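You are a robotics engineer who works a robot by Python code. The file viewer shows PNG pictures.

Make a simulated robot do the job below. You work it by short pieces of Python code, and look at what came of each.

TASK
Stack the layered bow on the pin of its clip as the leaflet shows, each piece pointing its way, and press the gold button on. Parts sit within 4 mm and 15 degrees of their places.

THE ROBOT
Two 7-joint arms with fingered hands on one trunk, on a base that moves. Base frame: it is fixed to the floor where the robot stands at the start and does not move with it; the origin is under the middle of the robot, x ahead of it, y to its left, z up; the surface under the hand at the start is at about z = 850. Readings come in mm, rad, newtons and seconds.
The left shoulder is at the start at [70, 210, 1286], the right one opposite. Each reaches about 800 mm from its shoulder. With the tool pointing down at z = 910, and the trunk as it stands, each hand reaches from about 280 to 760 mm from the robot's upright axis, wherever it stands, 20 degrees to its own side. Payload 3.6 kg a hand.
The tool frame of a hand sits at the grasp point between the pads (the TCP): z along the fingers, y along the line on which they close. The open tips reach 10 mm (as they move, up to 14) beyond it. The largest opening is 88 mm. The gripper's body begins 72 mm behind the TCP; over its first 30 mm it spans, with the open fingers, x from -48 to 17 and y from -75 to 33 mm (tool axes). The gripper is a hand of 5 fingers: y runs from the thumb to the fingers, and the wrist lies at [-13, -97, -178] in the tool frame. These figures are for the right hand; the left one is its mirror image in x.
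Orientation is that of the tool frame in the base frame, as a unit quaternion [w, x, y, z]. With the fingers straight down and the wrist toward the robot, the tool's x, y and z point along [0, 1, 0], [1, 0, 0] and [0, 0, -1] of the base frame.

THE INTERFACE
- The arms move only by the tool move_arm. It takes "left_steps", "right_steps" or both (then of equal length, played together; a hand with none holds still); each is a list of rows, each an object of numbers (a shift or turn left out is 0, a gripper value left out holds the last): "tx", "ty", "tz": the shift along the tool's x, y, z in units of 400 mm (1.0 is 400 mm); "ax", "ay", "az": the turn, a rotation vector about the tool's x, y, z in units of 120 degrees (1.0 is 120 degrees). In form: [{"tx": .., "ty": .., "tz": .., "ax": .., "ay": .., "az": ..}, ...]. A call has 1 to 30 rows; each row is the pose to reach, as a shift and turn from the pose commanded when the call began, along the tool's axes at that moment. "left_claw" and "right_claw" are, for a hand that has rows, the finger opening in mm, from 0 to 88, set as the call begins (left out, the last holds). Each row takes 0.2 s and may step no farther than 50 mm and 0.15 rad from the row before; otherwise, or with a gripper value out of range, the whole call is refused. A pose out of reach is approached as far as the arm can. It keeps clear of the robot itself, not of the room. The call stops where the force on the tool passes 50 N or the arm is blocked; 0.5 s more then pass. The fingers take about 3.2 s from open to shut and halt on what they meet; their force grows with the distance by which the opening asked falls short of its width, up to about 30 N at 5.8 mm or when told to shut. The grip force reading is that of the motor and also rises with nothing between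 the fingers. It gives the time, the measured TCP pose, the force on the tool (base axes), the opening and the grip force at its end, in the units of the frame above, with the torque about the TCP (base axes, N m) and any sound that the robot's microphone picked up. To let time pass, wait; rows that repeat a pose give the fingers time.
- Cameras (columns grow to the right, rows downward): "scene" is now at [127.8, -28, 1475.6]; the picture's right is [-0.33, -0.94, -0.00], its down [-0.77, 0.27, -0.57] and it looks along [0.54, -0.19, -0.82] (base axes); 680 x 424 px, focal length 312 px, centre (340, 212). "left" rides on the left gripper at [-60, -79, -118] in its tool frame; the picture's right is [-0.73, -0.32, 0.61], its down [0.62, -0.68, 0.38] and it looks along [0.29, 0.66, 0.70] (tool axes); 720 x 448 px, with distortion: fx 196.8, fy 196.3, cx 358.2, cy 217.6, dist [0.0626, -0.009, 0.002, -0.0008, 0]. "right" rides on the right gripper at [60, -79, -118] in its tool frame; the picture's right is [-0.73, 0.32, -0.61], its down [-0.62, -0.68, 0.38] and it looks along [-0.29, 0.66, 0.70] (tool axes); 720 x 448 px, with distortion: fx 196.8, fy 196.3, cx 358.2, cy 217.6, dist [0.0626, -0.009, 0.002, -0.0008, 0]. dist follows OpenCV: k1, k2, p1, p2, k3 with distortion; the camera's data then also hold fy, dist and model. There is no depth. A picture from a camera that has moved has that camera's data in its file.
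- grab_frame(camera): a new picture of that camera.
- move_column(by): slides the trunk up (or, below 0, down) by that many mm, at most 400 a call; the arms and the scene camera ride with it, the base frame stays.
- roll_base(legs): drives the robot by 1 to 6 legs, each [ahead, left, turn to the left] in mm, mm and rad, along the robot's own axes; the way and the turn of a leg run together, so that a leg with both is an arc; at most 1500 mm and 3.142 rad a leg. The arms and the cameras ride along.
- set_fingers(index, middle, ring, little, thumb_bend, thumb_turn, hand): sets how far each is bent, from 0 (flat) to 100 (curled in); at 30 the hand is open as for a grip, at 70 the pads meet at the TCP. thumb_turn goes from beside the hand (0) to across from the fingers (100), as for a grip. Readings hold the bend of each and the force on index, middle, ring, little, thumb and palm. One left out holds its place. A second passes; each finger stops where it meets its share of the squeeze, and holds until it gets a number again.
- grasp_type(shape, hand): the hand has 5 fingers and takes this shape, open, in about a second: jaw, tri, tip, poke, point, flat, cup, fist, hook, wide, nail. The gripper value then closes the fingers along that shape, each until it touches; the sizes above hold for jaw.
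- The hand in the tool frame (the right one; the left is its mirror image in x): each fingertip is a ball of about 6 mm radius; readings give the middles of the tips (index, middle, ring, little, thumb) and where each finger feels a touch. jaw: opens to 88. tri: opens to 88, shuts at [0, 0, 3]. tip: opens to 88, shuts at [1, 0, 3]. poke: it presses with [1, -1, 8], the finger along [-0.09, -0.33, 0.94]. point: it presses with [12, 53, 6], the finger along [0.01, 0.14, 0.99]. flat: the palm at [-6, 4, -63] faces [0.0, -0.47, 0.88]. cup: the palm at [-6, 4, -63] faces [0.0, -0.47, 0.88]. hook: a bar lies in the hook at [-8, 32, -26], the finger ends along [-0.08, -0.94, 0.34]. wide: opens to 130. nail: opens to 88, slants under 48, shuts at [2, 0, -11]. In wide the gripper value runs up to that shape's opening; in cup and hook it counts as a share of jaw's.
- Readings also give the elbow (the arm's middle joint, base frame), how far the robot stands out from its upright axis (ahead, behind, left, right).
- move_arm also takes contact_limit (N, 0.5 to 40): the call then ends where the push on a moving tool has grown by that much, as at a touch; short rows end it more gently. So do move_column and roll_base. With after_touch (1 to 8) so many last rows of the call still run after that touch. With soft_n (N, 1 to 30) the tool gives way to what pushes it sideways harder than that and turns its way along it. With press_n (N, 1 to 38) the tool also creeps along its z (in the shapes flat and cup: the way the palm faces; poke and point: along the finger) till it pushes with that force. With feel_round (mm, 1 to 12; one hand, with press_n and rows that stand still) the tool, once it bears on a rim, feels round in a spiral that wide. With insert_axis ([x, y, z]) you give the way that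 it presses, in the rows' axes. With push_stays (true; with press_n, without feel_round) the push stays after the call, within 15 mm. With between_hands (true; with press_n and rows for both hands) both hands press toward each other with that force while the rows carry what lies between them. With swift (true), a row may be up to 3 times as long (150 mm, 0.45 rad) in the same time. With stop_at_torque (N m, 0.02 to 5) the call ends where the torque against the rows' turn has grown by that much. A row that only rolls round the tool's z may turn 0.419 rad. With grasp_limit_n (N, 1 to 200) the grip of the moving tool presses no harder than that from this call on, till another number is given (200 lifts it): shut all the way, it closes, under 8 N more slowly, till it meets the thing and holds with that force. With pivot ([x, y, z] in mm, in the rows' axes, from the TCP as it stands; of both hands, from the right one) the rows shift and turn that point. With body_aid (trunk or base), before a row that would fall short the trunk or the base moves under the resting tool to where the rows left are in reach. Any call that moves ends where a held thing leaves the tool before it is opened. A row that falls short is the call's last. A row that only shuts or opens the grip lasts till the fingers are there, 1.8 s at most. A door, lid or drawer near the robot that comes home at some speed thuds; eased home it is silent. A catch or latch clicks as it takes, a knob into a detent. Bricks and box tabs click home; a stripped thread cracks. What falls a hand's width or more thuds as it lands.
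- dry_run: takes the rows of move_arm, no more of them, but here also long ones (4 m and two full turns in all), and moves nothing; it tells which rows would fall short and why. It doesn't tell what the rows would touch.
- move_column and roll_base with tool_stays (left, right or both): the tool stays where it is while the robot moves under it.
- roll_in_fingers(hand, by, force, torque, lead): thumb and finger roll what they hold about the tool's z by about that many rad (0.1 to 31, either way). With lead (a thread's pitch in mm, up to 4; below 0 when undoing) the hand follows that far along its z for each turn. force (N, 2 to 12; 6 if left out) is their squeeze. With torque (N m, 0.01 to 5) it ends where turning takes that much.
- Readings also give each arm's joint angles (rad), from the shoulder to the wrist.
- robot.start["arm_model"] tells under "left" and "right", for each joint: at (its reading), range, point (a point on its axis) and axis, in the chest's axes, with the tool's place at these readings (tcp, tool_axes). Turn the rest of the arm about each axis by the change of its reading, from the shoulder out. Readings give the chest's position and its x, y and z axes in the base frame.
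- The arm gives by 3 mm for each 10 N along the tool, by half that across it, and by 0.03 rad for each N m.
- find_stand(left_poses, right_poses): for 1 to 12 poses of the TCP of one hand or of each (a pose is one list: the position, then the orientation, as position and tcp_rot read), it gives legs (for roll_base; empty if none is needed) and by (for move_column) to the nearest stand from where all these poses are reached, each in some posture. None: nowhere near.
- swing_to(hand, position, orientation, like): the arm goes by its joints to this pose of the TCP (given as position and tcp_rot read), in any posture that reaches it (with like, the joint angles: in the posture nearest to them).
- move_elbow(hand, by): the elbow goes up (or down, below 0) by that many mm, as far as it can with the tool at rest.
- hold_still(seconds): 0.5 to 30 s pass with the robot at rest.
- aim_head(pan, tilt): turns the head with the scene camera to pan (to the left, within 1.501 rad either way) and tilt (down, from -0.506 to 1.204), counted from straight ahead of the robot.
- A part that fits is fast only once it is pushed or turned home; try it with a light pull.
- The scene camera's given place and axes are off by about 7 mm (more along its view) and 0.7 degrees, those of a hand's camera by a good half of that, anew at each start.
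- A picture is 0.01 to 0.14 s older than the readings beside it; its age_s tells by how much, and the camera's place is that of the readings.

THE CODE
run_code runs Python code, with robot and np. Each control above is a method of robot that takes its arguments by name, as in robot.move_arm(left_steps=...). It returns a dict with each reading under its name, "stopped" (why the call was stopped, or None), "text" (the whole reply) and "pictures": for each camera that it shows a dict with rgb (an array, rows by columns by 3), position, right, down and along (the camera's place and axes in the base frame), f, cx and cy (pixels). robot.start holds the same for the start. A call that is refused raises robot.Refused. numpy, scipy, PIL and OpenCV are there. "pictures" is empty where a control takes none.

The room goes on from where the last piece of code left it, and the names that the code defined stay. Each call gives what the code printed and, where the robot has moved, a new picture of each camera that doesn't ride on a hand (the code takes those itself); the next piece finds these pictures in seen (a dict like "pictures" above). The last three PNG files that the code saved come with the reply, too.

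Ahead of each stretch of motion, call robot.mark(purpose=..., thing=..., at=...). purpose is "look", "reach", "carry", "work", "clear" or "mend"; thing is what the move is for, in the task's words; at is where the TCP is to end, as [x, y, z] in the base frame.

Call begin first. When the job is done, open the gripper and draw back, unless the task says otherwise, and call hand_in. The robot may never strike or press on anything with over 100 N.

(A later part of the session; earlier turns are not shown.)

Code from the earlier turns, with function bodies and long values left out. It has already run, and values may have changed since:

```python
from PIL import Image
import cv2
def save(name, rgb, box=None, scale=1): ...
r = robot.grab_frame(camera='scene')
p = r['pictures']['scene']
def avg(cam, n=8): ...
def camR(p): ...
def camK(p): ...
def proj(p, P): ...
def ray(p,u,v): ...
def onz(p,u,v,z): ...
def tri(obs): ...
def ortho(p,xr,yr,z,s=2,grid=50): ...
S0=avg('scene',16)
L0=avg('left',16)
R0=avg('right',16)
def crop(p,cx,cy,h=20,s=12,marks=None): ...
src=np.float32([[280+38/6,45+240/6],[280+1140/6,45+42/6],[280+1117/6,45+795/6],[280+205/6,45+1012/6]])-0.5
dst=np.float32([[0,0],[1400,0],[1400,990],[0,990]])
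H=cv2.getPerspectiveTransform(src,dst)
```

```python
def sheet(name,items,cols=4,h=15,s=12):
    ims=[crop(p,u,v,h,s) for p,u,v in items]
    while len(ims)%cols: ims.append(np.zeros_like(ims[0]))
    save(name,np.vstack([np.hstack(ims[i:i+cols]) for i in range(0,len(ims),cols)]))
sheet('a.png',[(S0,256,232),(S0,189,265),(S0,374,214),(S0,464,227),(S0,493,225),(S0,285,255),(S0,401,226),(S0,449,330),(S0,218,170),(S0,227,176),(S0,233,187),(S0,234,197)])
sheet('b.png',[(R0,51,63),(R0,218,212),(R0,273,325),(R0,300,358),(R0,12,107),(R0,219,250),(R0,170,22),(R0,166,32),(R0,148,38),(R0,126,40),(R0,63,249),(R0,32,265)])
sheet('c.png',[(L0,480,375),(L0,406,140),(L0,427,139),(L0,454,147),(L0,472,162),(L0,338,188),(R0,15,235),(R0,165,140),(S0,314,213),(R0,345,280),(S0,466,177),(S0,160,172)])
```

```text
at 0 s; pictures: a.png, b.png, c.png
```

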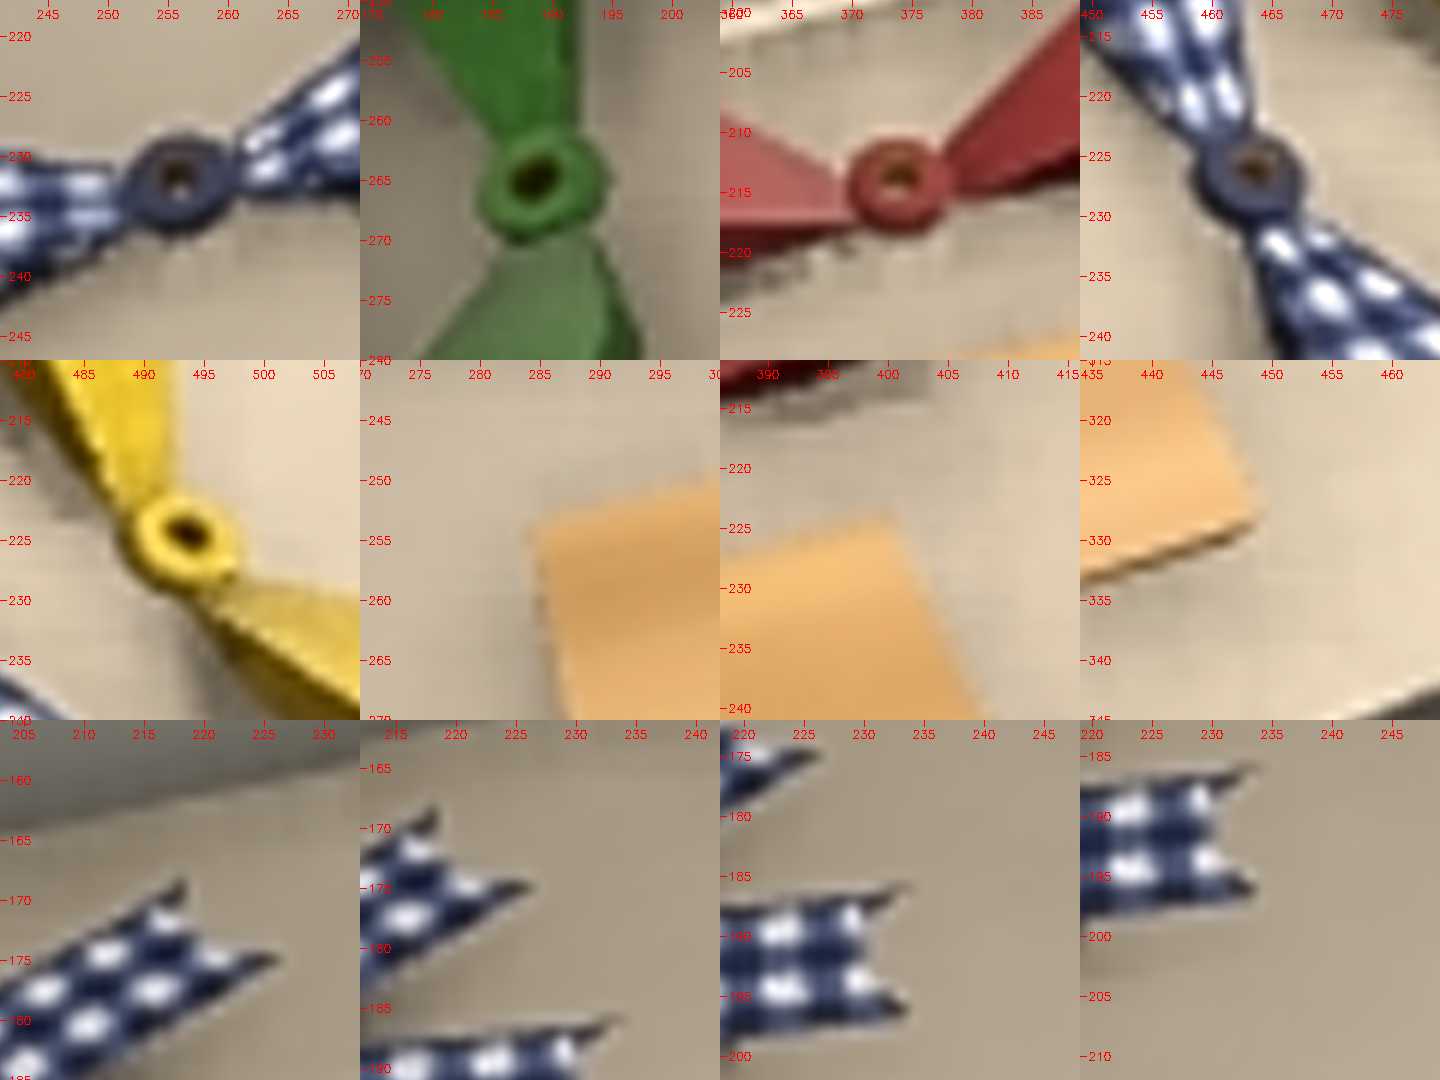

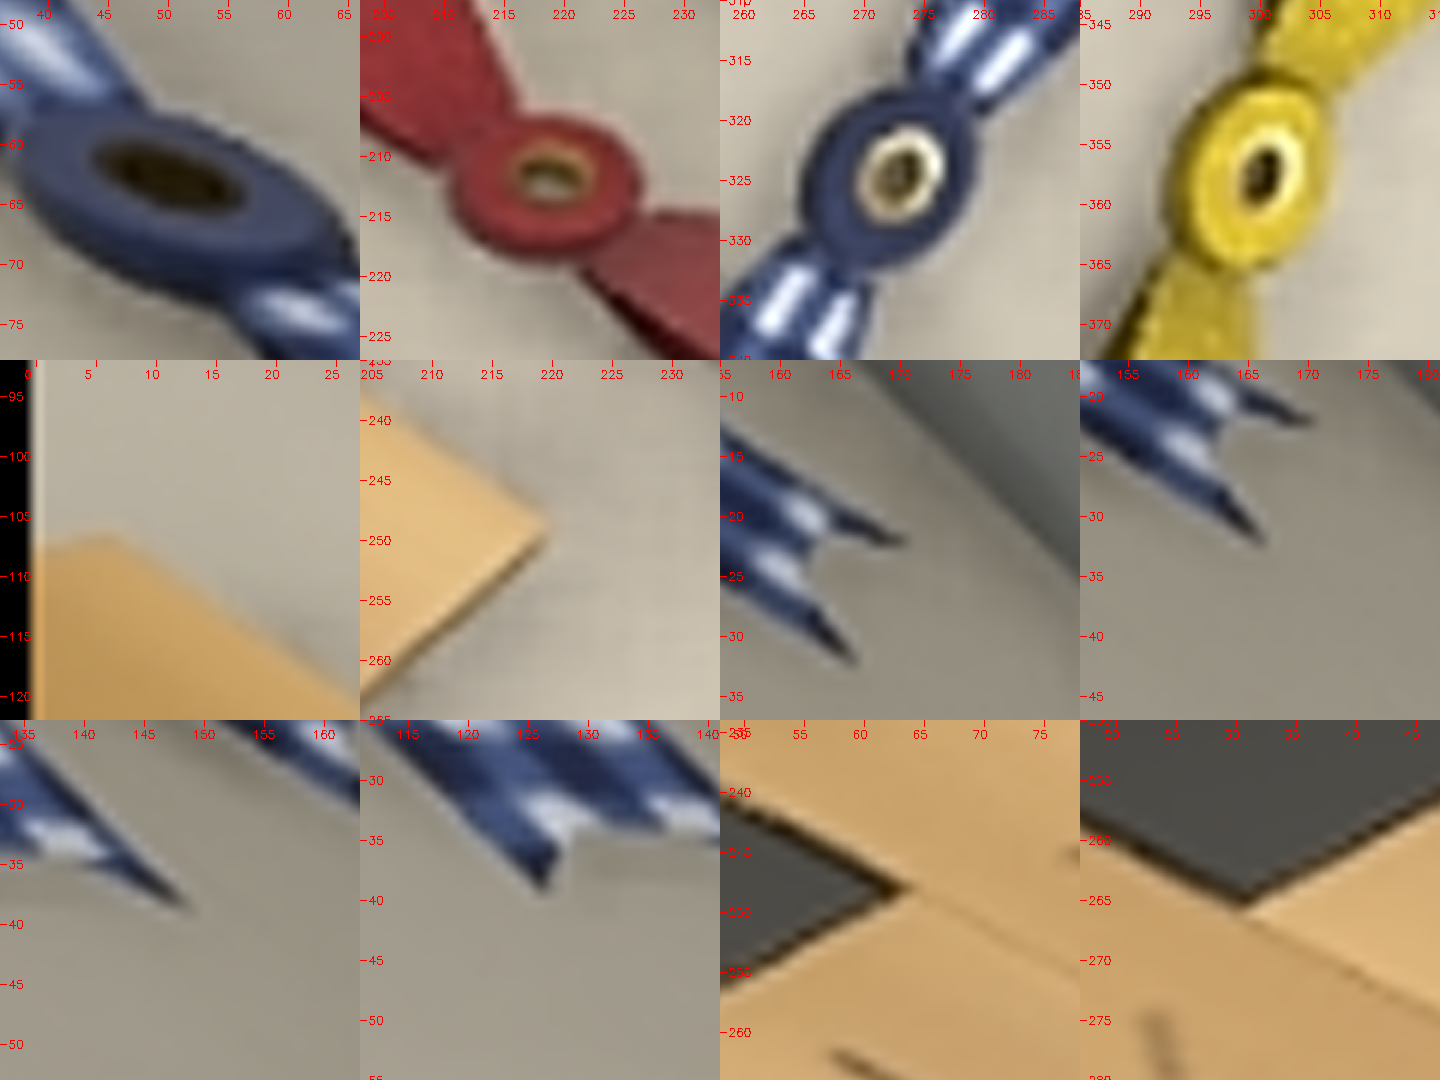

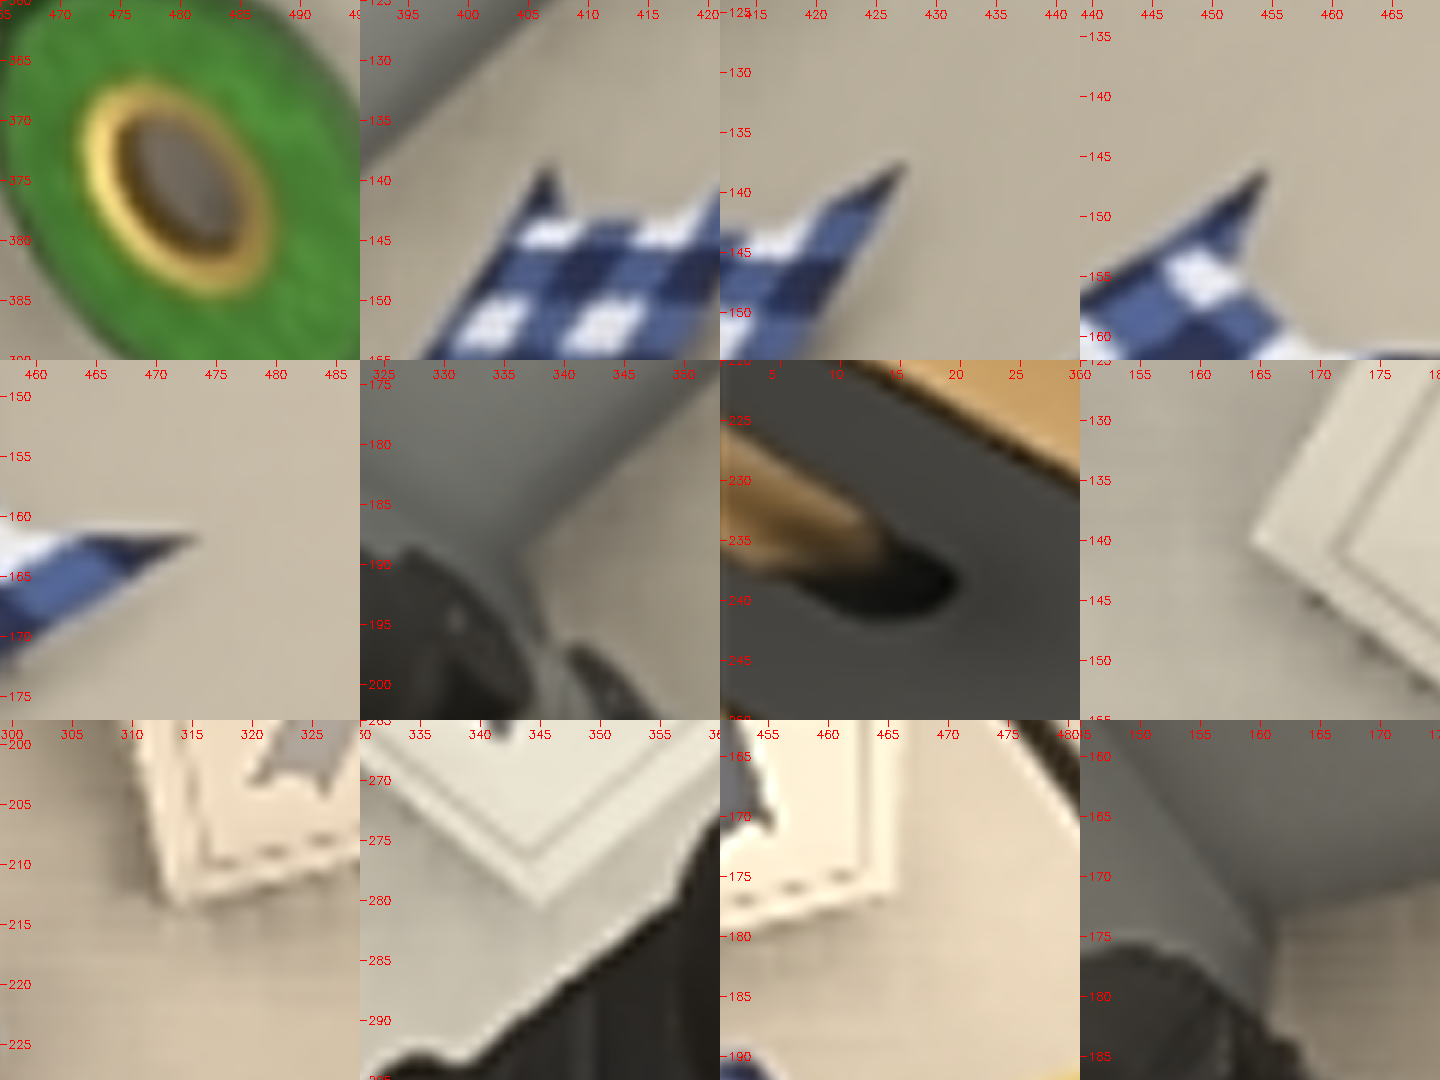

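```python
from scipy.optimize import least_squares
from scipy.spatial.transform import Rotation as Rot, Slerp
PICS={'S0':('scene',S0),'L0':('left',L0),'R0':('right',R0)}
OBS=[]
def ob(name,**kw):
    for k,v in kw.items(): OBS.append((name,k,v[0],v[1],v[2] if len(v)>2 else 0.4))
ob('T',S0=(179.5,199.8),L0=(374.5,213.3))
ob('A',S0=(255.8,231.9),L0=(667.7,216.5),R0=(50.2,62.8))
ob('G',S0=(188.5,264.8),L0=(479.7,375.5))
ob('Red',S0=(373.9,213.8),R0=(218.9,211.6))
ob('B',S0=(463.5,226.1),R0=(272.9,324.5))
ob('Y',S0=(493.5,224.5),R0=(300.4,357.6))
ob('bFL',S0=(284,253.7,.7),R0=(6,106.3,1))
ob('bFR',S0=(400,223.8,.7),R0=(219.7,248.7,.7))
ob('t1',S0=(218.5,168,.8),L0=(406.8,138.2,.8),R0=(170.8,22.2,1))
ob('t2',S0=(226.7,174.8,.8),L0=(427.7,137.2,.8),R0=(166.7,32.4,1))
ob('t3',S0=(233.8,185.8,.8),L0=(454.8,146,.8),R0=(149,38.8,1))
ob('t4',S0=(234,196.2,.8),L0=(473.8,161.8,.8),R0=(126.5,39.6,1))
ob('cFR',S0=(368.2,268.6,.6),R0=(64,248,.6))
ob('cNR',S0=(372.2,278.7,.6),R0=(31,265.8,.6))
ob('lL',S0=(316.3,210.4,.7),R0=(171.5,141.2,.7))
ob('lR',S0=(463,174.5,.7),R0=(344.3,276.5,.7))
ob('corner',S0=(161.3,173.3,1),L0=(336.5,188.3,1))
CAL={c:np.zeros(6) for c in ('scene','left','right')}
def fix(p,cam,cal=None):
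    c=(cal or CAL)[cam]; R=camR(p)
    U,_,Vt=np.linalg.svd(R);R=U@Vt
    R2=Rot.from_rotvec(c[3:]).as_matrix()@R
    q=dict(p); q['position']=np.asarray(p['position'])+c[:3]@R; q['right'],q['down'],q['along']=R2
    return q
PT={}
EXTRA=[]
def bundle(verbose=True):
    names=sorted({o[0] for o in OBS}); cams=['scene','left','right']
    X0=[]
    for n in names:
        o=[(PICS[k][1],u,v) for nn,k,u,v,s in OBS if nn==n]
        X0.append(PT[n] if n in PT else (tri(o)[0] if len(o)>1 else onz(*o[0],855)))
    x0=np.concatenate([CAL[c] for c in cams]+X0)
    def un(x): return {c:x[6*i:6*i+6] for i,c in enumerate(cams)},{n:x[18+3*i:21+3*i] for i,n in enumerate(names)}
    def f(x):
        cal,P=un(x); F={k:fix(p,c,cal) for k,(c,p) in PICS.items()}
        r=[(proj(F[k],P[n])[0]-[u,v])/s for n,k,u,v,s in OBS]
        r.append(cal['scene']/[4,4,7,.008,.008,.008]); r.append(cal['left']/[2.3,2.3,4,.005,.005,.005]); r.append(cal['right']/[2.3,2.3,4,.005,.005,.005])
        for e in EXTRA: r.append(np.atleast_1d(e(P,cal)))
        return np.concatenate(r)
    s=least_squares(f,x0,x_scale='jac',loss='soft_l1',f_scale=2); cal,P=un(s.x)
    CAL.update(cal);PT.update(P)
    sd=np.sqrt(np.diag(np.linalg.pinv(s.jac.T@s.jac)))
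    if verbose:
        for c in cams: print(c,cal[c][:3].round(1),np.degrees(cal[c][3:]).round(2))
        for i,n in enumerate(names): print(n,P[n].round(1),sd[18+3*i:21+3*i].round(1),[(k,(s.fun[2*j:2*j+2]*sg).round(1).tolist()) for j,(nn,k,u,v,sg) in enumerate(OBS) if nn==n])
EXTRA.append(lambda P,c:np.array([P[n][2]-P['A'][2] for n in ('G','Red','B','Y')])/0.5)
EXTRA.append(lambda P,c:np.array([P[n][2]-P['bFR'][2] for n in ('bFL','cFR','cNR')])/0.5)
bundle()
```

```text
scene [ -2.4  -0.8 -14.9] [ 0.05  0.36 -0.45]
left [2.6 0.3 0.3] [-0.05 -0.05 -0.02]
right [ 0.2 -1.2  0.5] [-0.28  0.11 -0.11]
A [552.5  42.3 856. ] [2.9 2.4 3.9] [('S0', [0.1, -0.4]), ('L0', [0.0, 0.1]), ('R0', [-0.0, -0.0])]
B [ 398.5 -426.7  856. ] [2.8 3.4 3.9] [('S0', [-0.1, 0.0]), ('R0', [0.0, 0.0])]
G [517.7 200.4 856. ] [2.8 3.2 3.9] [('S0', [-0.3, 0.1]), ('L0', [0.1, -0.1])]
Red [ 504.2 -240.2  856.1] [2.8 2.2 3.9] [('S0', [-0.1, -0.0]), ('R0', [0.0, 0.1])]
T [713.9 209.  854.9] [17.1  6.8 19.2] [('S0', [-0.0, 0.1]), ('L0', [-0.0, -0.1])]
Y [ 377.8 -496.6  856. ] [2.9 4.1 3.9] [('S0', [0.2, 0.1]), ('R0', [-0.1, -0.1])]
bFL [469.7  -6.7 860.8] [2.7 2.4 4. ] [('S0', [0.0, 0.0]), ('R0', [0.0, -0.0])]
bFR [ 452.8 -285.   860.8] [2.8 2.5 4. ] [('S0', [-0.3, 0.3]), ('R0', [0.2, 0.1])]
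cFR [ 372.4 -170.9  860.8] [2.5 2.1 4. ] [('S0', [0.1, -0.1]), ('R0', [-0.0, -0.1])]
cNR [ 347.9 -169.8  860.8] [2.5 2.1 4. ] [('S0', [0.1, -0.0]), ('R0', [-0.0, -0.0])]
corner [833.7 253.4 847.7] [26.9 10.2 21. ] [('S0', [0.1, -0.0]), ('L0', [-0.1, 0.1])]
lL [ 561.2 -110.3  857.7] [3.4 2.4 4.8] [('S0', [-0.0, -0.1]), ('R0', [-0.0, 0.0])]
lR [ 538.7 -512.1  859.3] [ 7.   7.9 11.5] [('S0', [-0.2, -0.1]), ('R0', [-0.0, 0.2])]
t1 [797.1 102.3 849.4] [5.1 3.  4.6] [('S0', [-0.1, 0.1]), ('L0', [-0.1, -0.1]), ('R0', [-0.1, 0.2])]
t2 [766.5  83.1 848.2] [4.7 2.8 4.5] [('S0', [0.3, -0.4]), ('L0', [-0.0, 0.2]), ('R0', [-0.1, -0.1])]
t3 [719.4  72.4 848.4] [4.2 2.7 4.3] [('S0', [-0.3, 0.0]), ('L0', [0.1, -0.0]), ('R0', [0.1, 0.0])]
t4 [682.3  75.  847.9] [3.9 2.6 4.3] [('S0', [0.7, 0.4]), ('L0', [-0.2, -0.1]), ('R0', [-0.0, -0.3])]
at 0 s; pictures: none, as the robot has not moved
```

```python
Sf=fix(S0,'scene');Lf=fix(L0,'left');Rf=fix(R0,'right')
cs=[onz(Sf,u,v,860.8) for u,v in [(341.5,275.7),(368.2,268.6),(372.2,278.7),(344.8,286.6)]]
print(np.round(cs,1),np.mean(cs,0))
pin=np.mean(cs,0)
for h in (25,30,35,40,45): print(h,proj(Sf,pin+[0,0,h]))
print('button',tri([(Sf,264.2,166),(Lf,510.5,63.5)]))
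print('wall',[onz(Lf,u,v,850).round() for u,v in [(336.5,188.3),(358,252),(392,352),(421,446)]])
print('leaflet top',tri([(Sf,469.5,51.5),(Rf,445,178)]), onz(Sf,286,84.5,1110))
print('front edge',onz(Sf,245,421,850),onz(Sf,300,405,850))
AM=robot.start['arm_model']
def Rq(q): return Rot.from_quat([q[1],q[2],q[3],q[0]]).as_matrix()
def qR(R): q=Rot.from_matrix(R).as_quat(); return [q[3],q[0],q[1],q[2]]
RD=np.array([[0,1,0],[1,0,0],[0,0,-1.]]).T
def ori(yaw,lean=0,pitch=0):
    return Rot.from_euler('z',yaw,degrees=True).as_matrix()@RD@Rot.from_euler('y',lean,degrees=True).as_matrix()@Rot.from_euler('x',pitch,degrees=True).as_matrix()
def fk(h,q,chest=np.array([3.2,-3.1,1286.3])):
    m=AM[h];R=np.eye(3);t=np.zeros(3);pts=[]
    for i in range(7):
        p=np.array(m['point'][i]);a=np.array(m['axis'][i]);a=a/np.linalg.norm(a)
        pts.append(R@p+t+chest)
        Ri=Rot.from_rotvec(a*(q[i]-m['at'][i])).as_matrix()
        t=R@(p-Ri@p)+t;R=R@Ri
    return R@np.array(m['tcp'])+t+chest,R@np.array(m['tool_axes']).T,np.array(pts)
def iks(h,P,R,chest=np.array([3.2,-3.1,1286.3]),n=25):
    rg=np.array(AM[h]['range']);out=[];rs=np.random.RandomState(0)
    for k in range(n):
        q0=np.clip(np.array([.6,.5,0,1.4,0,-.5,0])+rs.randn(7)*.6,rg[:,0]+.02,rg[:,1]-.02)
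        def f(q):
            p,r,_=fk(h,q,chest);return np.r_[(p-P)/200,Rot.from_matrix(r@R.T).as_rotvec()]
        s=least_squares(f,q0,bounds=(rg[:,0],rg[:,1]),max_nfev=60)
        if s.cost<1e-6: out.append((s.x,fk(h,s.x,chest)[2][3]))
    return sorted(out,key=lambda o:o[1][2])
def row(P0,R0_,P,R):
    t=R0_.T@(np.asarray(P,float)-P0)/400; a=Rot.from_matrix(R0_.T@R).as_rotvec()/np.radians(120)
    return dict(tx=t[0],ty=t[1],tz=t[2],ax=a[0],ay=a[1],az=a[2])
CMD={h:(np.array(robot.start[h+'_position'],float),Rq(robot.start[h+'_tcp_rot'])) for h in ('left','right')}
def dry(h,poses):
    r=robot.dry_run(**{h+'_steps':[{k:float(v) for k,v in row(*CMD[h],P,R).items()} for P,R in poses]}); print(r['text']); return r
r=dry('left',[([714,209,900],ori(5,0)),([714,209,855],ori(5,0))]); print(r.keys())
r=dry('left',[([550,50,950],ori(-40)),([361,-140,920],ori(-93)),([361,-140,865],ori(-93))])
r=dry('left',[([742,-15,920],ori(-20)),([742,-15,865],ori(-20))])
r=dry('left',[([552,42,920],ori(0)),([552,42,855],ori(0)),([552,42,920],ori(0)),([361,-140,920],ori(-33)),([361,-140,875],ori(-33))])
r=dry('right',[([398,-427,920],ori(89)),([398,-427,855],ori(89)),([398,-427,930],ori(89)),([361,-140,920],ori(27)),([361,-140,870],ori(27))])
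r=dry('right',[([378,-497,920],ori(92)),([378,-497,855],ori(92)),([378,-497,930],ori(92)),([361,-140,920],ori(-3)),([361,-140,870],ori(-3))])
```

```text
[[ 376.5 -110.4  860.8]
 [ 372.3 -170.5  860.8]
 [ 347.9 -169.6  860.8]
 [ 351.1 -108.7  860.8]] [ 361.93862587 -139.79576811  860.8       ]
25 [[357.1576829  272.50694707]]
30 [[357.24266918 271.50729578]]
35 [[357.32874925 270.49477867]]
40 [[357.41594438 269.46914577]]
45 [[357.50427637 268.43014056]]
button (array([741.66829475, -19.29021788, 869.58072183]), [array([-0.1, -0.2]), array([0.3, 0.3])])
wall [array([830., 252., 850.]), array([681., 261., 850.]), array([558., 268., 850.]), array([496., 274., 850.])]
leaflet top (array([ 628.31400335, -473.80967142, 1143.23689952]), [array([-3.5,  4.1]), array([ 6.8, -0.2])]) [ 711.05743616 -109.94932108 1110.        ]
front edge [187.93458354 131.92928318 850.        ] [178.93450181  37.3391778  850.        ]
every row is in reach
left fingertips at the last pose, as now bent (base frame): [[762.0, 209.0, 855.0], [762.0, 223.0, 854.0], [761.0, 237.0, 857.0], [758.0, 249.0, 873.0], [663.0, 205.0, 855.0]]
dict_keys(['stopped', 'text', 'every row is in reach', 'left fingertips at the last pose, as now bent (base frame)', 'pictures'])
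every row is in reach
left fingertips at the last pose, as now bent (base frame): [[352.0, -187.0, 864.0], [366.0, -189.0, 863.0], [380.0, -190.0, 866.0], [393.0, -189.0, 882.0], [362.0, -89.0, 865.0]]
left hand would fall short: row 1, 2 (row 1: the arm is stretched; short by 52.0 mm and 0.07 rad; no clear posture reaches the last pose from here; it does with the base 100.0 mm ahead and 0.0 to the left and the trunk moved by -150.0; with body_aid the robot looks for a place from which the rows are in reach)
left fingertips at the last pose, as now bent (base frame): [[785.0, -36.0, 865.0], [790.0, -23.0, 864.0], [795.0, -10.0, 867.0], [798.0, 3.0, 883.0], [693.0, 3.0, 865.0]]
every row is in reach
left fingertips at the last pose, as now bent (base frame): [[397.0, -170.0, 874.0], [406.0, -159.0, 873.0], [414.0, -147.0, 876.0], [419.0, -135.0, 892.0], [317.0, -112.0, 875.0]]
every row is in reach
right fingertips at the last pose, as now bent (base frame): [[401.0, -113.0, 868.0], [408.0, -125.0, 867.0], [414.0, -137.0, 870.0], [418.0, -150.0, 886.0], [315.0, -162.0, 869.0]]
every row is in reach
right fingertips at the last pose, as now bent (base frame): [[408.0, -137.0, 868.0], [409.0, -151.0, 867.0], [408.0, -165.0, 870.0], [405.0, -178.0, 886.0], [309.0, -137.0, 869.0]]
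at 0 s; pictures: scene
```

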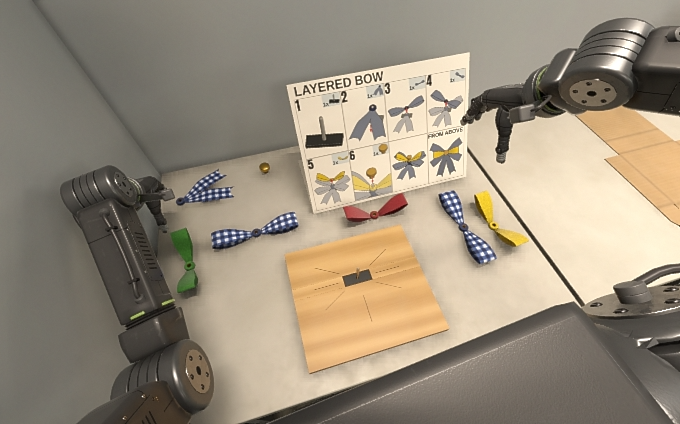

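```python
import time
def show(h,P,R,dch=(0,0,0),n=14):
    o=iks(h,np.array(P,float),R,np.array([3.2,-3.1,1286.3])+dch,n)
    if not o: print('   none'); return
    E=np.array([e for q,e in o])
    print('   n',len(o),'low elbow',o[0][1].round(),o[0][0].round(2),' y range',E[:,1].min().round(),E[:,1].max().round(),'high',o[-1][1].round())
t=time.time()
for dch in [(0,0,0),(0,-110,-50),(20,-130,-60)]:
    print(dch)
    for nm,P,R in [('tails',[714,209,853],ori(5)),('tails lean',[714,209,853],ori(10,15)),('pin-93',[361,-140,925],ori(-93)),('pin-93 lean',[361,-140,925],ori(-93,15)),('A',[552,42,900],ori(0)),('pin-33',[361,-140,925],ori(-33)),('pin-3',[361,-140,935],ori(-3)),('btn',[742,-19,865],ori(-10))]:
        print(nm,end='');show('left',P,R,dch)
print(time.time()-t)
print(robot.find_stand(left_poses=[[714,209,853]+qR(ori(5)),[742,-19,865]+qR(ori(-10)),[361,-140,925]+qR(ori(-93)),[361,-140,935]+qR(ori(-10))],right_poses=[[398,-427,853]+qR(ori(89)),[378,-497,853]+qR(ori(92)),[361,-140,925]+qR(ori(27)),[361,-140,925]+qR(ori(-3))])['text'])
```

```text
(0, 0, 0)
tails   none
tails lean   none
pin-93   n 11 low elbow [ 238.  202. 1028.] [ 0.52  0.06 -1.    1.7   0.81 -1.35 -0.5 ]  y range 190.0 240.0 high [ 378.  190. 1278.]
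pin-93 lean   n 12 low elbow [167. 177. 996.] [ 0.26 -0.03 -0.87  1.85  0.42 -1.38 -0.74]  y range 177.0 250.0 high [ 363.  235. 1192.]
A   n 9 low elbow [ 192.  163. 1007.] [ 0.32 -0.12 -0.37  1.57 -0.23 -1.31  0.38]  y range 117.0 302.0 high [ 302.  302. 1106.]
pin-33   n 13 low elbow [ 93. 114. 994.] [ 0.01 -0.24 -0.83  1.87 -0.29 -1.41  0.16]  y range 75.0 215.0 high [ 341.  209. 1139.]
pin-3   n 1 low elbow [ 362.  112. 1258.] [ 1.52 -0.24 -2.11  1.78  0.82 -1.41  2.22]  y range 112.0 112.0 high [ 362.  112. 1258.]
btn   none
(0, -110, -50)
tails   n 10 low elbow [ 335.  158. 1090.] [ 0.97  0.19  0.04  0.49  0.15 -0.83 -0.14]  y range 134.0 200.0 high [ 341.  200. 1130.]
tails lean   n 11 low elbow [ 340.  135. 1091.] [ 0.98  0.13 -0.1   0.48 -0.21 -0.85  0.18]  y range 116.0 164.0 high [ 363.  158. 1159.]
pin-93   n 11 low elbow [ 247.  198. 1004.] [ 0.59  0.4  -0.93  2.03  1.06 -1.41 -0.44]  y range 146.0 241.0 high [ 362.  146. 1325.]
pin-93 lean   n 10 low elbow [207. 192. 976.] [ 0.42  0.38 -0.87  2.19  0.75 -1.4  -0.55]  y range 192.0 249.0 high [ 344.  235. 1196.]
A   n 11 low elbow [189.   0. 969.] [ 0.32 -0.34  0.15  1.8  -0.27 -1.41 -0.22]  y range 0.0 256.0 high [ 246.  256. 1038.]
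pin-33   n 4 low elbow [ 321.  214. 1099.] [ 1.08  0.48 -1.63  2.26  0.45 -1.4   1.23]  y range 214.0 214.0 high [ 324.  214. 1103.]
pin-3   n 2 low elbow [ 377.   97. 1271.] [ 1.73  0.07 -2.15  2.22  0.79 -1.41  2.3 ]  y range 94.0 97.0 high [ 376.   94. 1276.]
btn   none
(20, -130, -60)
tails   n 11 low elbow [ 334.  139. 1047.] [ 0.84  0.18  0.19  0.76  0.1  -0.98 -0.21]  y range 95.0 229.0 high [ 339.  229. 1123.]
tails lean   n 10 low elbow [ 333.  133. 1045.] [ 0.83  0.19 -0.09  0.78 -0.13 -0.99  0.11]  y range 74.0 187.0 high [ 337.  187. 1076.]
pin-93   n 11 low elbow [ 259.  202. 1000.] [ 0.57  0.49 -0.92  2.15  1.09 -1.4  -0.39]  y range 202.0 243.0 high [ 322.  243. 1106.]
pin-93 lean   n 10 low elbow [219. 196. 972.] [ 0.4   0.47 -0.86  2.3   0.77 -1.41 -0.5 ]  y range 196.0 246.0 high [ 349.  240. 1179.]
A   n 10 low elbow [ 236.  234. 1004.] [ 0.49  0.59 -0.64  1.9   0.36 -1.41  0.72]  y range 234.0 266.0 high [ 255.  266. 1046.]
pin-33   n 8 low elbow [ 344.  210. 1111.] [ 1.16  0.53 -1.71  2.37  0.45 -1.41  1.33]  y range 209.0 210.0 high [ 349.  209. 1120.]
pin-3   n 1 low elbow [ 392.   75. 1288.] [ 1.82  0.06 -2.21  2.33  0.81 -1.4   2.42]  y range 75.0 75.0 high [ 392.   75. 1288.]
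btn   n 9 low elbow [ 363.   56. 1084.] [ 0.99 -0.05 -0.27  0.54  0.2  -0.88  0.01]  y range 20.0 96.0 high [ 383.   96. 1131.]
19.377308130264282
legs: [[75.0, -75.0, 0.0], [0.0, 0.0, -0.262]]
by: 0.0
at 0 s; pictures: scene
```

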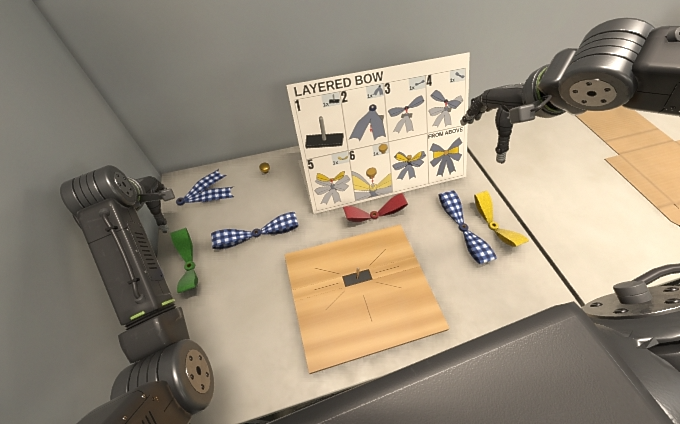

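```python
robot.mark(purpose='reach',thing='tails piece',at=[714,209,855])
r=robot.grasp_type(shape='nail',hand='left'); print(r['text'])
L1=avg('left')
im=cv2.resize(L1['rgb'],None,fx=2,fy=2,interpolation=cv2.INTER_CUBIC)
P=np.array(r['left_position']);R=Rq(r['left_tcp_rot'])
for t in list(r['left_fingertips'])+[[0,0,0]]:
    u,v=proj(fix(L1,'left'),P+R@np.array(t))[0]; cv2.circle(im,(int(2*u+.5),int(2*v+.5)),3,(255,0,0),-1)
save('a.png',im)
```

```text
clock: 0.9
left_position: [606.6, 209.3, 953.3]
left_tcp_rot: [-0.002, 0.707, 0.708, 0.0]
left_wrist_force: [-0.7, -0.2, 0.8]
left_wrist_torque: [-0.01, -0.03, 0.0]
left_gripper_width: 88.2
left_grip_force: 0.1
left_shape: nail
left_bend: [31.0, 90.0, 92.0, 92.0, 33.0, 97.0]
left_finger forces: [0.0, 0.0, 0.0, 0.1, 0.0, 0.0]
left_fingertips: [[0.1, 49.5, 1.7], [8.5, -3.2, -35.0], [20.8, -6.4, -42.0], [30.7, -6.8, -46.0], [0.2, -49.5, 0.9]]
left_joint angles: [0.482, -0.099, 0.145, 1.573, -0.075, -1.396, -0.147]
left_elbow: [233.9, 184.3, 1027.0]
right_position: [421.6, -382.1, 1126.1]
right_tcp_rot: [-0.002, 0.707, 0.707, 0.001]
right_wrist_force: [-0.9, 0.3, 0.3]
right_wrist_torque: [0.04, -0.03, -0.03]
right_gripper_width: 87.6
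right_grip_force: 0.0
right_shape: jaw
right_bend: [30.0, 30.0, 30.0, 30.0, 30.0, 97.0]
right_finger forces: [0.0, 0.1, 0.0, 0.0, 0.1, 0.0]
right_fingertips: [[4.5, 49.1, 1.8], [-8.3, 50.4, 2.6], [-23.3, 49.2, 0.6], [-36.4, 47.5, -15.7], [-0.1, -50.1, 0.7]]
right_joint angles: [0.386, 1.906, -0.506, 2.244, 1.33, -0.768, 0.731]
right_elbow: [59.5, -504.0, 1375.5]
trunk travel left (down, up): [-822.0, 118.0]
robot x, y, heading: [1.0, 4.2, -0.003]
stands out: [663.0, 267.0, 267.0, 580.0]
chest position: [3.1, -3.1, 1286.3]
chest axes: [[1.0, 0.0, -0.002], [0.0, 1.0, 0.0012], [0.002, -0.0012, 1.0]]
head pan, tilt: [-0.339, 0.96]
at 1 s; pictures: scene, a.png
```

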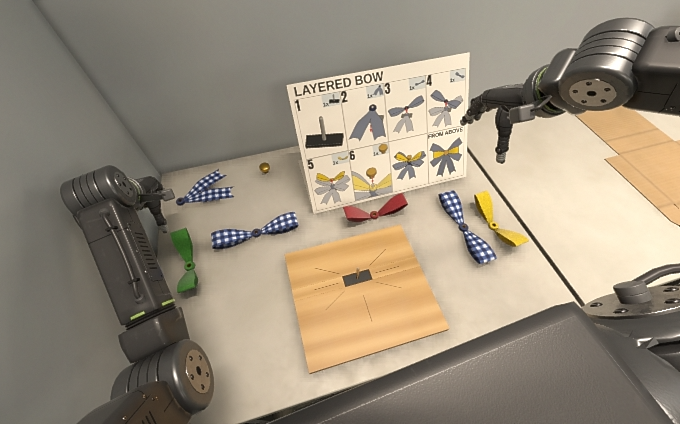

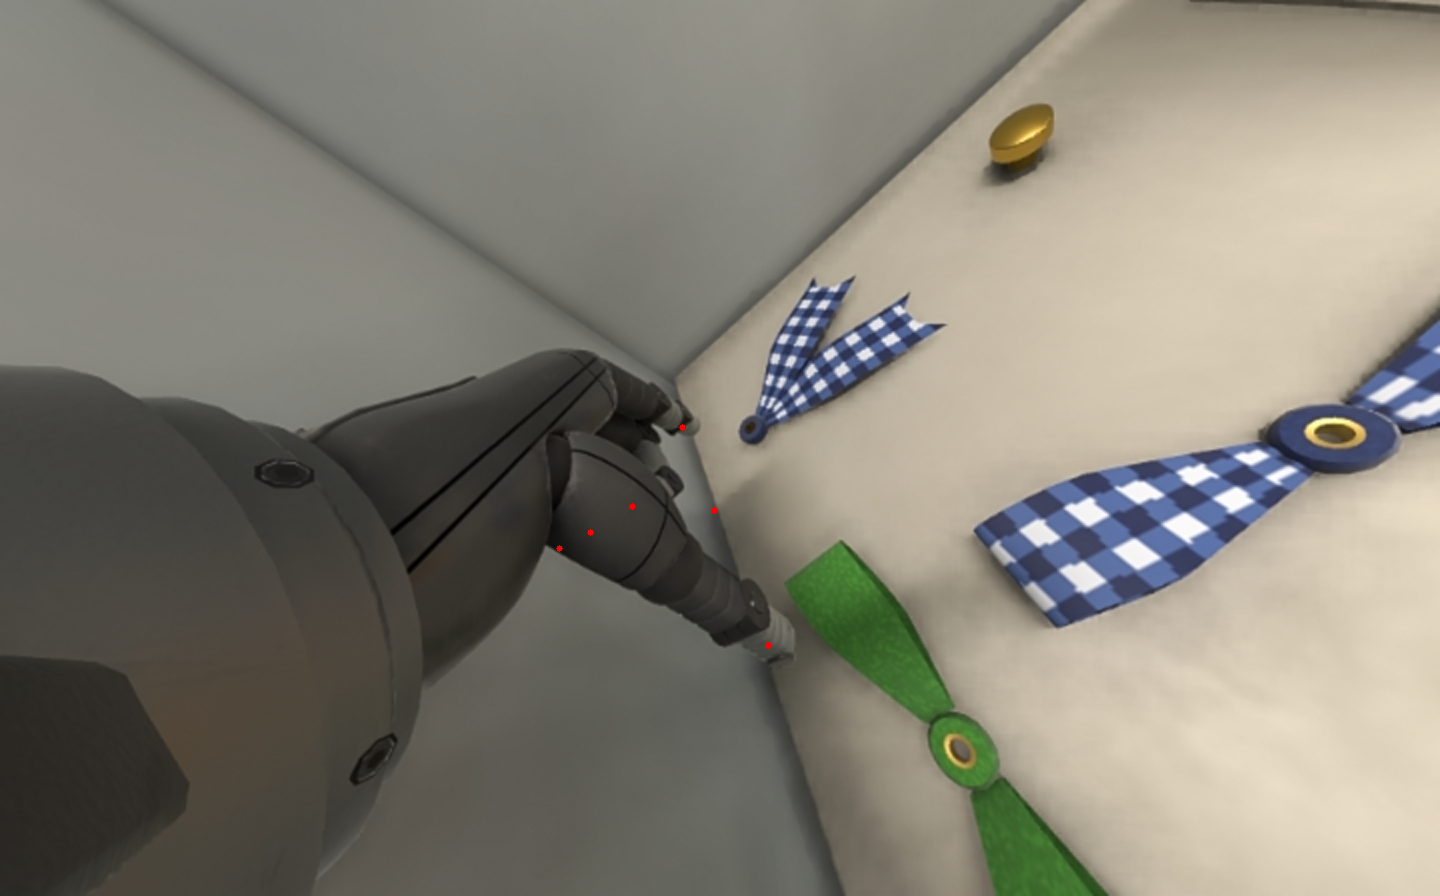

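```python
def fkJ(h,q):
    m=AM[h];R=np.eye(3);t=np.zeros(3);pts=[];ax=[]
    for i in range(7):
        p=np.array(m['point'][i]);a=np.array(m['axis'][i]);a=a/np.linalg.norm(a)
        pts.append(R@p+t);ax.append(R@a)
        Ri=cv2.Rodrigues(a*(q[i]-m['at'][i]))[0]
        t=R@(p-Ri@p)+t;R=R@Ri
    P=R@np.array(m['tcp'])+t;pts=np.array(pts);ax=np.array(ax)
    J=np.vstack([np.cross(ax,P-pts).T/300,ax.T])
    return P,R@np.array(m['tool_axes']).T,pts,J
def track(h,q,P,R,ch,hd,mid=0.0):
    Rz=Rot.from_euler('z',hd,degrees=True).as_matrix();Pc=Rz.T@(np.array(P)-ch);Rc=Rz.T@R
    rg=np.array(AM[h]['range']);lo=rg[:,0]+.03;hi=rg[:,1]-.03
    for it in range(12):
        p,r,pts,J=fkJ(h,q);e=np.r_[(Pc-p)/300,cv2.Rodrigues(Rc@r.T)[0].ravel()]
        w=np.ones(7)
        for _ in range(3):
            Jw=J*w;Ji=Jw.T@np.linalg.inv(Jw@Jw.T+1e-3*np.eye(6));dq=Ji@e
            x=(q-rg.mean(1))/(rg[:,1]-rg[:,0])*2
            dq=dq+w*((np.eye(7)-Ji@Jw)@(-mid*x**5))*(it<6)
            b=((q+dq<lo)&(dq<0))|((q+dq>hi)&(dq>0))
            if not (b&(w>0)).any():break
            w[b]=0
        q=np.clip(q+np.clip(dq,-.2,.2),np.minimum(lo,q),np.maximum(hi,q))
    p,r,pts,J=fkJ(h,q)
    return q,Rz@pts[3]+ch,np.linalg.norm(Pc-p)+100*np.linalg.norm(cv2.Rodrigues(Rc@r.T)[0])
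def simpath(h,q,way,b,hd,mid):
    out=[]
    c0=np.array([3.2,-3.1,1286.3])
    for s in np.linspace(0,1,6): q,e,err=track(h,q,way[0][0],ori(*way[0][1]),c0+s*np.array(b),hd*s,mid)
    out.append((int(e[1]),int(e[2]),int(err)))
    for (P0,a0),(P1,a1) in zip(way[:-1],way[1:]):
        ys=[];es=[]
        for s in np.linspace(0,1,8)[1:]:
            q,e,err=track(h,q,np.array(P0)*(1-s)+s*np.array(P1),ori(*(np.array(a0)*(1-s)+s*np.array(a1))),c0+b,hd,mid);ys.append(e[1]);es.append(err)
        out.append((int(max(ys)),int(e[2]),int(max(es))))
    return out
wl=[([607,209,953],(0,0)),([714,209,853],(5,12)),([700,190,930],(0,12)),([361,-140,920],(-98,12)),([361,-140,865],(-98,12)),([400,-100,950],(-80,8)),([552,42,930],(0,0)),([552,42,853],(0,0)),([552,42,930],(0,0)),([361,-140,920],(-33,0)),([742,-19,920],(-15,0)),([742,-19,865],(-15,0)),([361,-140,935],(-35,0))]
wr=[([421,-382,1126],(0,0)),([398,-427,900],(89,0)),([398,-427,853],(89,0)),([361,-140,920],(27,0)),([378,-497,930],(92,0)),([378,-497,853],(92,0)),([361,-140,925],(-3,0))]
for b,hd in [((0,0,0),0),((0,-100,0),-15),((0,-150,0),-15),((0,-170,0),-20),((0,-170,0),-30),((-30,-170,0),-30),((0,-220,0),-30),((0,-120,0),-30)]:
    for mid in (0,0.05):
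        print(b,hd,mid,'L',simpath('left',np.array(r['left_joint angles']),wl,np.array(b),hd,mid))
    print('      R',simpath('right',np.array(r['right_joint angles']),wr,np.array(b),hd,0.02))
```

```text
(0, 0, 0) 0 0 L [(182, 1029, 0), (192, 1149, 6), (190, 1096, 0), (198, 1003, 0), (192, 998, 0), (229, 1025, 0), (292, 1083, 0), (291, 1063, 0), (292, 1083, 0), (294, 1100, 0), (236, 1168, 41), (142, 1143, 59), (223, 1119, 15)]
(0, 0, 0) 0 0.05 L [(183, 1029, 0), (197, 1149, 6), (196, 1095, 0), (215, 1010, 0), (227, 1025, 0), (263, 1064, 0), (297, 1091, 0), (297, 1081, 0), (308, 1119, 0), (303, 1108, 0), (236, 1168, 41), (143, 1143, 59), (227, 1115, 15)]
      R [(-507, 1374, 0), (-497, 1198, 0), (-484, 1171, 0), (-447, 1097, 0), (-486, 1232, 0), (-485, 1187, 0), (-464, 1121, 49)]
(0, -100, 0) -15 0 L [(-25, 1114, 0), (41, 1112, 0), (31, 1127, 0), (186, 1001, 44), (185, 999, 0), (219, 1025, 0), (240, 1046, 0), (239, 1031, 0), (240, 1046, 0), (255, 1133, 0), (235, 1194, 0), (147, 1164, 0), (232, 1152, 0)]
(0, -100, 0) -15 0.05 L [(-26, 1117, 0), (41, 1111, 0), (32, 1118, 0), (214, 1015, 40), (224, 1032, 0), (260, 1075, 0), (279, 1076, 0), (267, 1068, 0), (284, 1106, 0), (283, 1135, 0), (235, 1190, 0), (147, 1157, 0), (236, 1162, 0)]
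      R [(-608, 1266, 0), (-582, 1180, 0), (-567, 1156, 0), (-463, 1060, 0), (-516, 1199, 0), (-578, 1164, 0), (-486, 1078, 92)]
(0, -150, 0) -15 0 L [(-41, 1136, 0), (28, 1125, 0), (17, 1143, 0), (-76, 1295, 146), (-130, 1243, 144), (-129, 1345, 123), (-112, 1338, 58), (-104, 1269, 0), (-106, 1338, 0), (-112, 1332, 164), (-39, 1269, 130), (-21, 1213, 0), (-75, 1319, 175)]
(0, -150, 0) -15 0.05 L [(-42, 1142, 0), (28, 1127, 0), (16, 1140, 0), (-74, 1283, 199), (-92, 1198, 196), (-93, 1215, 206), (-91, 1280, 216), (-90, 1210, 65), (-90, 1280, 65), (-91, 1326, 257), (-68, 1236, 226), (-46, 1175, 0), (-46, 1186, 311)]
      R [(-640, 1280, 0), (-626, 1187, 0), (-611, 1159, 0), (-472, 1057, 0), (-529, 1203, 0), (-627, 1165, 0), (-480, 1058, 89)]
(0, -170, 0) -20 0 L [(-53, 1165, 0), (4, 1134, 0), (-6, 1163, 0), (-99, 1312, 152), (-146, 1238, 152), (-145, 1354, 138), (-118, 1340, 56), (-113, 1268, 0), (-114, 1338, 0), (-142, 1328, 124), (-64, 1281, 88), (-50, 1229, 0), (-96, 1333, 133)]
(0, -170, 0) -20 0.05 L [(-53, 1173, 0), (4, 1135, 0), (-6, 1153, 0), (-97, 1316, 151), (-144, 1240, 151), (-142, 1357, 138), (-138, 1323, 55), (-143, 1222, 0), (-162, 1273, 0), (-179, 1321, 126), (-90, 1256, 88), (-83, 1183, 0), (-144, 1229, 212)]
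      R [(-644, 1296, 0), (-632, 1184, 0), (-616, 1154, 0), (-472, 1064, 0), (-530, 1198, 0), (-635, 1159, 0), (-404, 1237, 0)]
(0, -170, 0) -30 0 L [(-58, 1200, 0), (-24, 1150, 0), (-33, 1189, 0), (-118, 1341, 132), (-246, 1258, 134), (-247, 1315, 127), (-101, 1355, 71), (-100, 1265, 0), (-121, 1336, 0), (-148, 1309, 85), (-108, 1282, 44), (-94, 1235, 0), (-136, 1321, 89)]
(0, -170, 0) -30 0.05 L [(-55, 1211, 0), (-25, 1143, 0), (-34, 1160, 0), (-117, 1339, 132), (-243, 1251, 134), (-244, 1310, 127), (-142, 1323, 69), (-150, 1206, 0), (-183, 1245, 0), (-219, 1312, 85), (-128, 1257, 44), (-126, 1181, 0), (-177, 1284, 118)]
      R [(-678, 1383, 147), (-679, 1368, 238), (-683, 1368, 269), (-683, 1368, 364), (-683, 1368, 318), (-684, 1365, 239), (-684, 1367, 382)]
(-30, -170, 0) -30 0 L [(-54, 1176, 0), (8, 1139, 0), (-4, 1170, 0), (-104, 1319, 82), (-247, 1253, 82), (-246, 1338, 76), (-102, 1353, 21), (-100, 1270, 0), (-112, 1342, 0), (-139, 1312, 76), (-85, 1269, 40), (-68, 1219, 0), (-111, 1305, 70)]
(-30, -170, 0) -30 0.05 L [(-53, 1188, 0), (8, 1138, 0), (-4, 1152, 0), (-101, 1318, 83), (-246, 1253, 83), (-244, 1339, 77), (-147, 1316, 21), (-154, 1203, 0), (-179, 1240, 0), (-217, 1306, 78), (-108, 1241, 40), (-94, 1171, 0), (-158, 1321, 90)]
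      R [(-615, 1275, 0), (-578, 1160, 0), (-555, 1138, 0), (-457, 1087, 0), (-510, 1181, 0), (-577, 1147, 0), (-426, 1174, 0)]
(0, -220, 0) -30 0 L [(-57, 1207, 0), (-19, 1151, 0), (-30, 1193, 0), (-122, 1332, 127), (-294, 1234, 130), (-282, 1319, 123), (-122, 1340, 67), (-113, 1265, 0), (-121, 1334, 0), (-147, 1293, 76), (-125, 1277, 32), (-110, 1230, 0), (-150, 1299, 66)]
(0, -220, 0) -30 0.05 L [(-53, 1219, 0), (-20, 1145, 0), (-31, 1160, 0), (-123, 1332, 127), (-294, 1235, 130), (-282, 1319, 123), (-147, 1319, 67), (-154, 1202, 0), (-188, 1238, 0), (-214, 1283, 81), (-149, 1245, 33), (-142, 1174, 0), (-195, 1296, 67)]
      R [(-718, 1274, 319), (-716, 1269, 384), (-716, 1269, 414), (-716, 1269, 516), (-716, 1269, 468), (-716, 1269, 393), (-714, 1265, 532)]
(0, -120, 0) -30 0 L [(-58, 1186, 0), (-21, 1143, 0), (-29, 1180, 0), (-109, 1322, 110), (-191, 1254, 110), (-188, 1355, 99), (-113, 1346, 31), (-113, 1262, 0), (-124, 1333, 0), (-152, 1326, 128), (-74, 1296, 89), (-63, 1248, 0), (-107, 1297, 141)]
(0, -120, 0) -30 0.05 L [(-56, 1199, 0), (-21, 1141, 0), (-29, 1159, 0), (-107, 1317, 106), (-197, 1253, 106), (-194, 1350, 95), (-145, 1318, 27), (-150, 1214, 0), (-170, 1264, 0), (-186, 1323, 129), (-102, 1268, 89), (-103, 1188, 0), (-153, 1293, 152)]
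      R [(-598, 1256, 0), (-558, 1160, 0), (-539, 1140, 0), (-452, 1070, 0), (-503, 1184, 0), (-553, 1151, 0), (-421, 1203, 0)]
at 1 s; pictures: none, as the robot has not moved
```

```python
from scipy.interpolate import BSpline
ST=dict(r)
def upd(r):
    ST.update({k:v for k,v in r.items() if k!='pictures'}); return r
def pose(h): return np.array(ST[h+'_position'],float),Rq(ST[h+'_tcp_rot'])
def angs(R):
    y=R[:,1]; yaw=np.degrees(np.arctan2(y[1],y[0]))
    s=least_squares(lambda a:Rot.from_matrix(ori(*a).T@R).as_rotvec(),[yaw,0,0]); return s.x
def brief(h):
    P,R=pose(h)
    print(f"t={ST['clock']} stop={ST['stopped']} P={P} ang={angs(R).round(1)} F={ST[h+'_wrist_force']} w={ST[h+'_gripper_width']} g={ST[h+'_grip_force']} ff={ST[h+'_finger forces']}\n  tips={ST[h+'_fingertips'][0]},{ST[h+'_fingertips'][4]} elbow={ST[h+'_elbow']} q={ST[h+'_joint angles']} chest={ST['chest position']}")
def plan(h,ctrl,v=35,w=0.12,nmin=2):
    """smooth B-spline through control points [x,y,z,yaw,lean]; ends at the last"""
    P0,R0_=pose(h); a0=angs(R0_)
    C=np.array([np.r_[P0,a0]]+[np.r_[c,np.zeros(6-len(c))] for c in ctrl],float)
    k=min(2,len(C)-1); kn=np.r_[np.zeros(k),np.linspace(0,1,len(C)-k+1),np.ones(k)]
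    u=np.linspace(0,1,600); Q=BSpline(kn,C,k)(u)
    d=np.maximum(np.linalg.norm(np.diff(Q[:,:3],axis=0),axis=1)/v,np.radians(np.linalg.norm(np.diff(Q[:,3:],axis=0),axis=1))/w)+1e-9
    s=np.r_[0,np.cumsum(d)]
    n=nmin
    while True:
        vel=np.minimum(1,np.minimum(np.arange(1,n+1),np.arange(n,0,-1))/3.0)
        if vel.sum()>=s[-1] or n>=30: break
        n+=1
    ss=np.cumsum(vel)/vel.sum()*s[-1]
    W=np.array([np.interp(ss,s,Q[:,j]) for j in range(6)]).T
    return [{k_:float(x) for k_,x in row(P0,R0_,q[:3],ori(*q[3:])).items()} for q in W],W
def go(h,ctrl,claw=None,v=35,w=0.12,nmin=2,check=True,**kw):
    rows,W=plan(h,ctrl,v,w,nmin)
    if check:
        d=robot.dry_run(**{h+'_steps':rows})
        if 'every row is in reach' not in d['text']:
            print('NOT MOVED:',d['text']); return None
    a={h+'_steps':rows}
    if claw is not None: a[h+'_claw']=claw
    r=upd(robot.move_arm(**a,**kw)); brief(h); return r
def snap(h,name,n=8):
    p=avg(h,n)
    if h!='scene':
        p['P'],p['R']=pose(h); p['tips']=np.array(ST[h+'_fingertips'],float)
    PICS[name]=(h,p); return p
robot.mark(purpose='reach',thing='tails piece',at=[700,180,905])
r=go('left',[[700,180,905,5,11]],claw=34,v=22)
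L2=snap('left','L2'); save('a.png',L2['rgb'],None,2)
```

```text
t=3.4 stop=None P=[700.4 179.6 906.1] ang=[ 5.  10.7 -0.1] F=[-0.7, -0.2, -0.2] w=33.8 g=0.0 ff=[0.0, 0.1, 0.1, 0.1, 0.0, 0.0]
  tips=[-1.0, 23.3, -11.2],[-0.9, -22.7, -11.5] elbow=[314.7, 199.2, 1100.5] q=[0.82, -0.021, -0.216, 0.817, -0.206, -1.044, 0.281] chest=[4.2, -1.7, 1285.6]
at 3 s; pictures: scene, a.png
```

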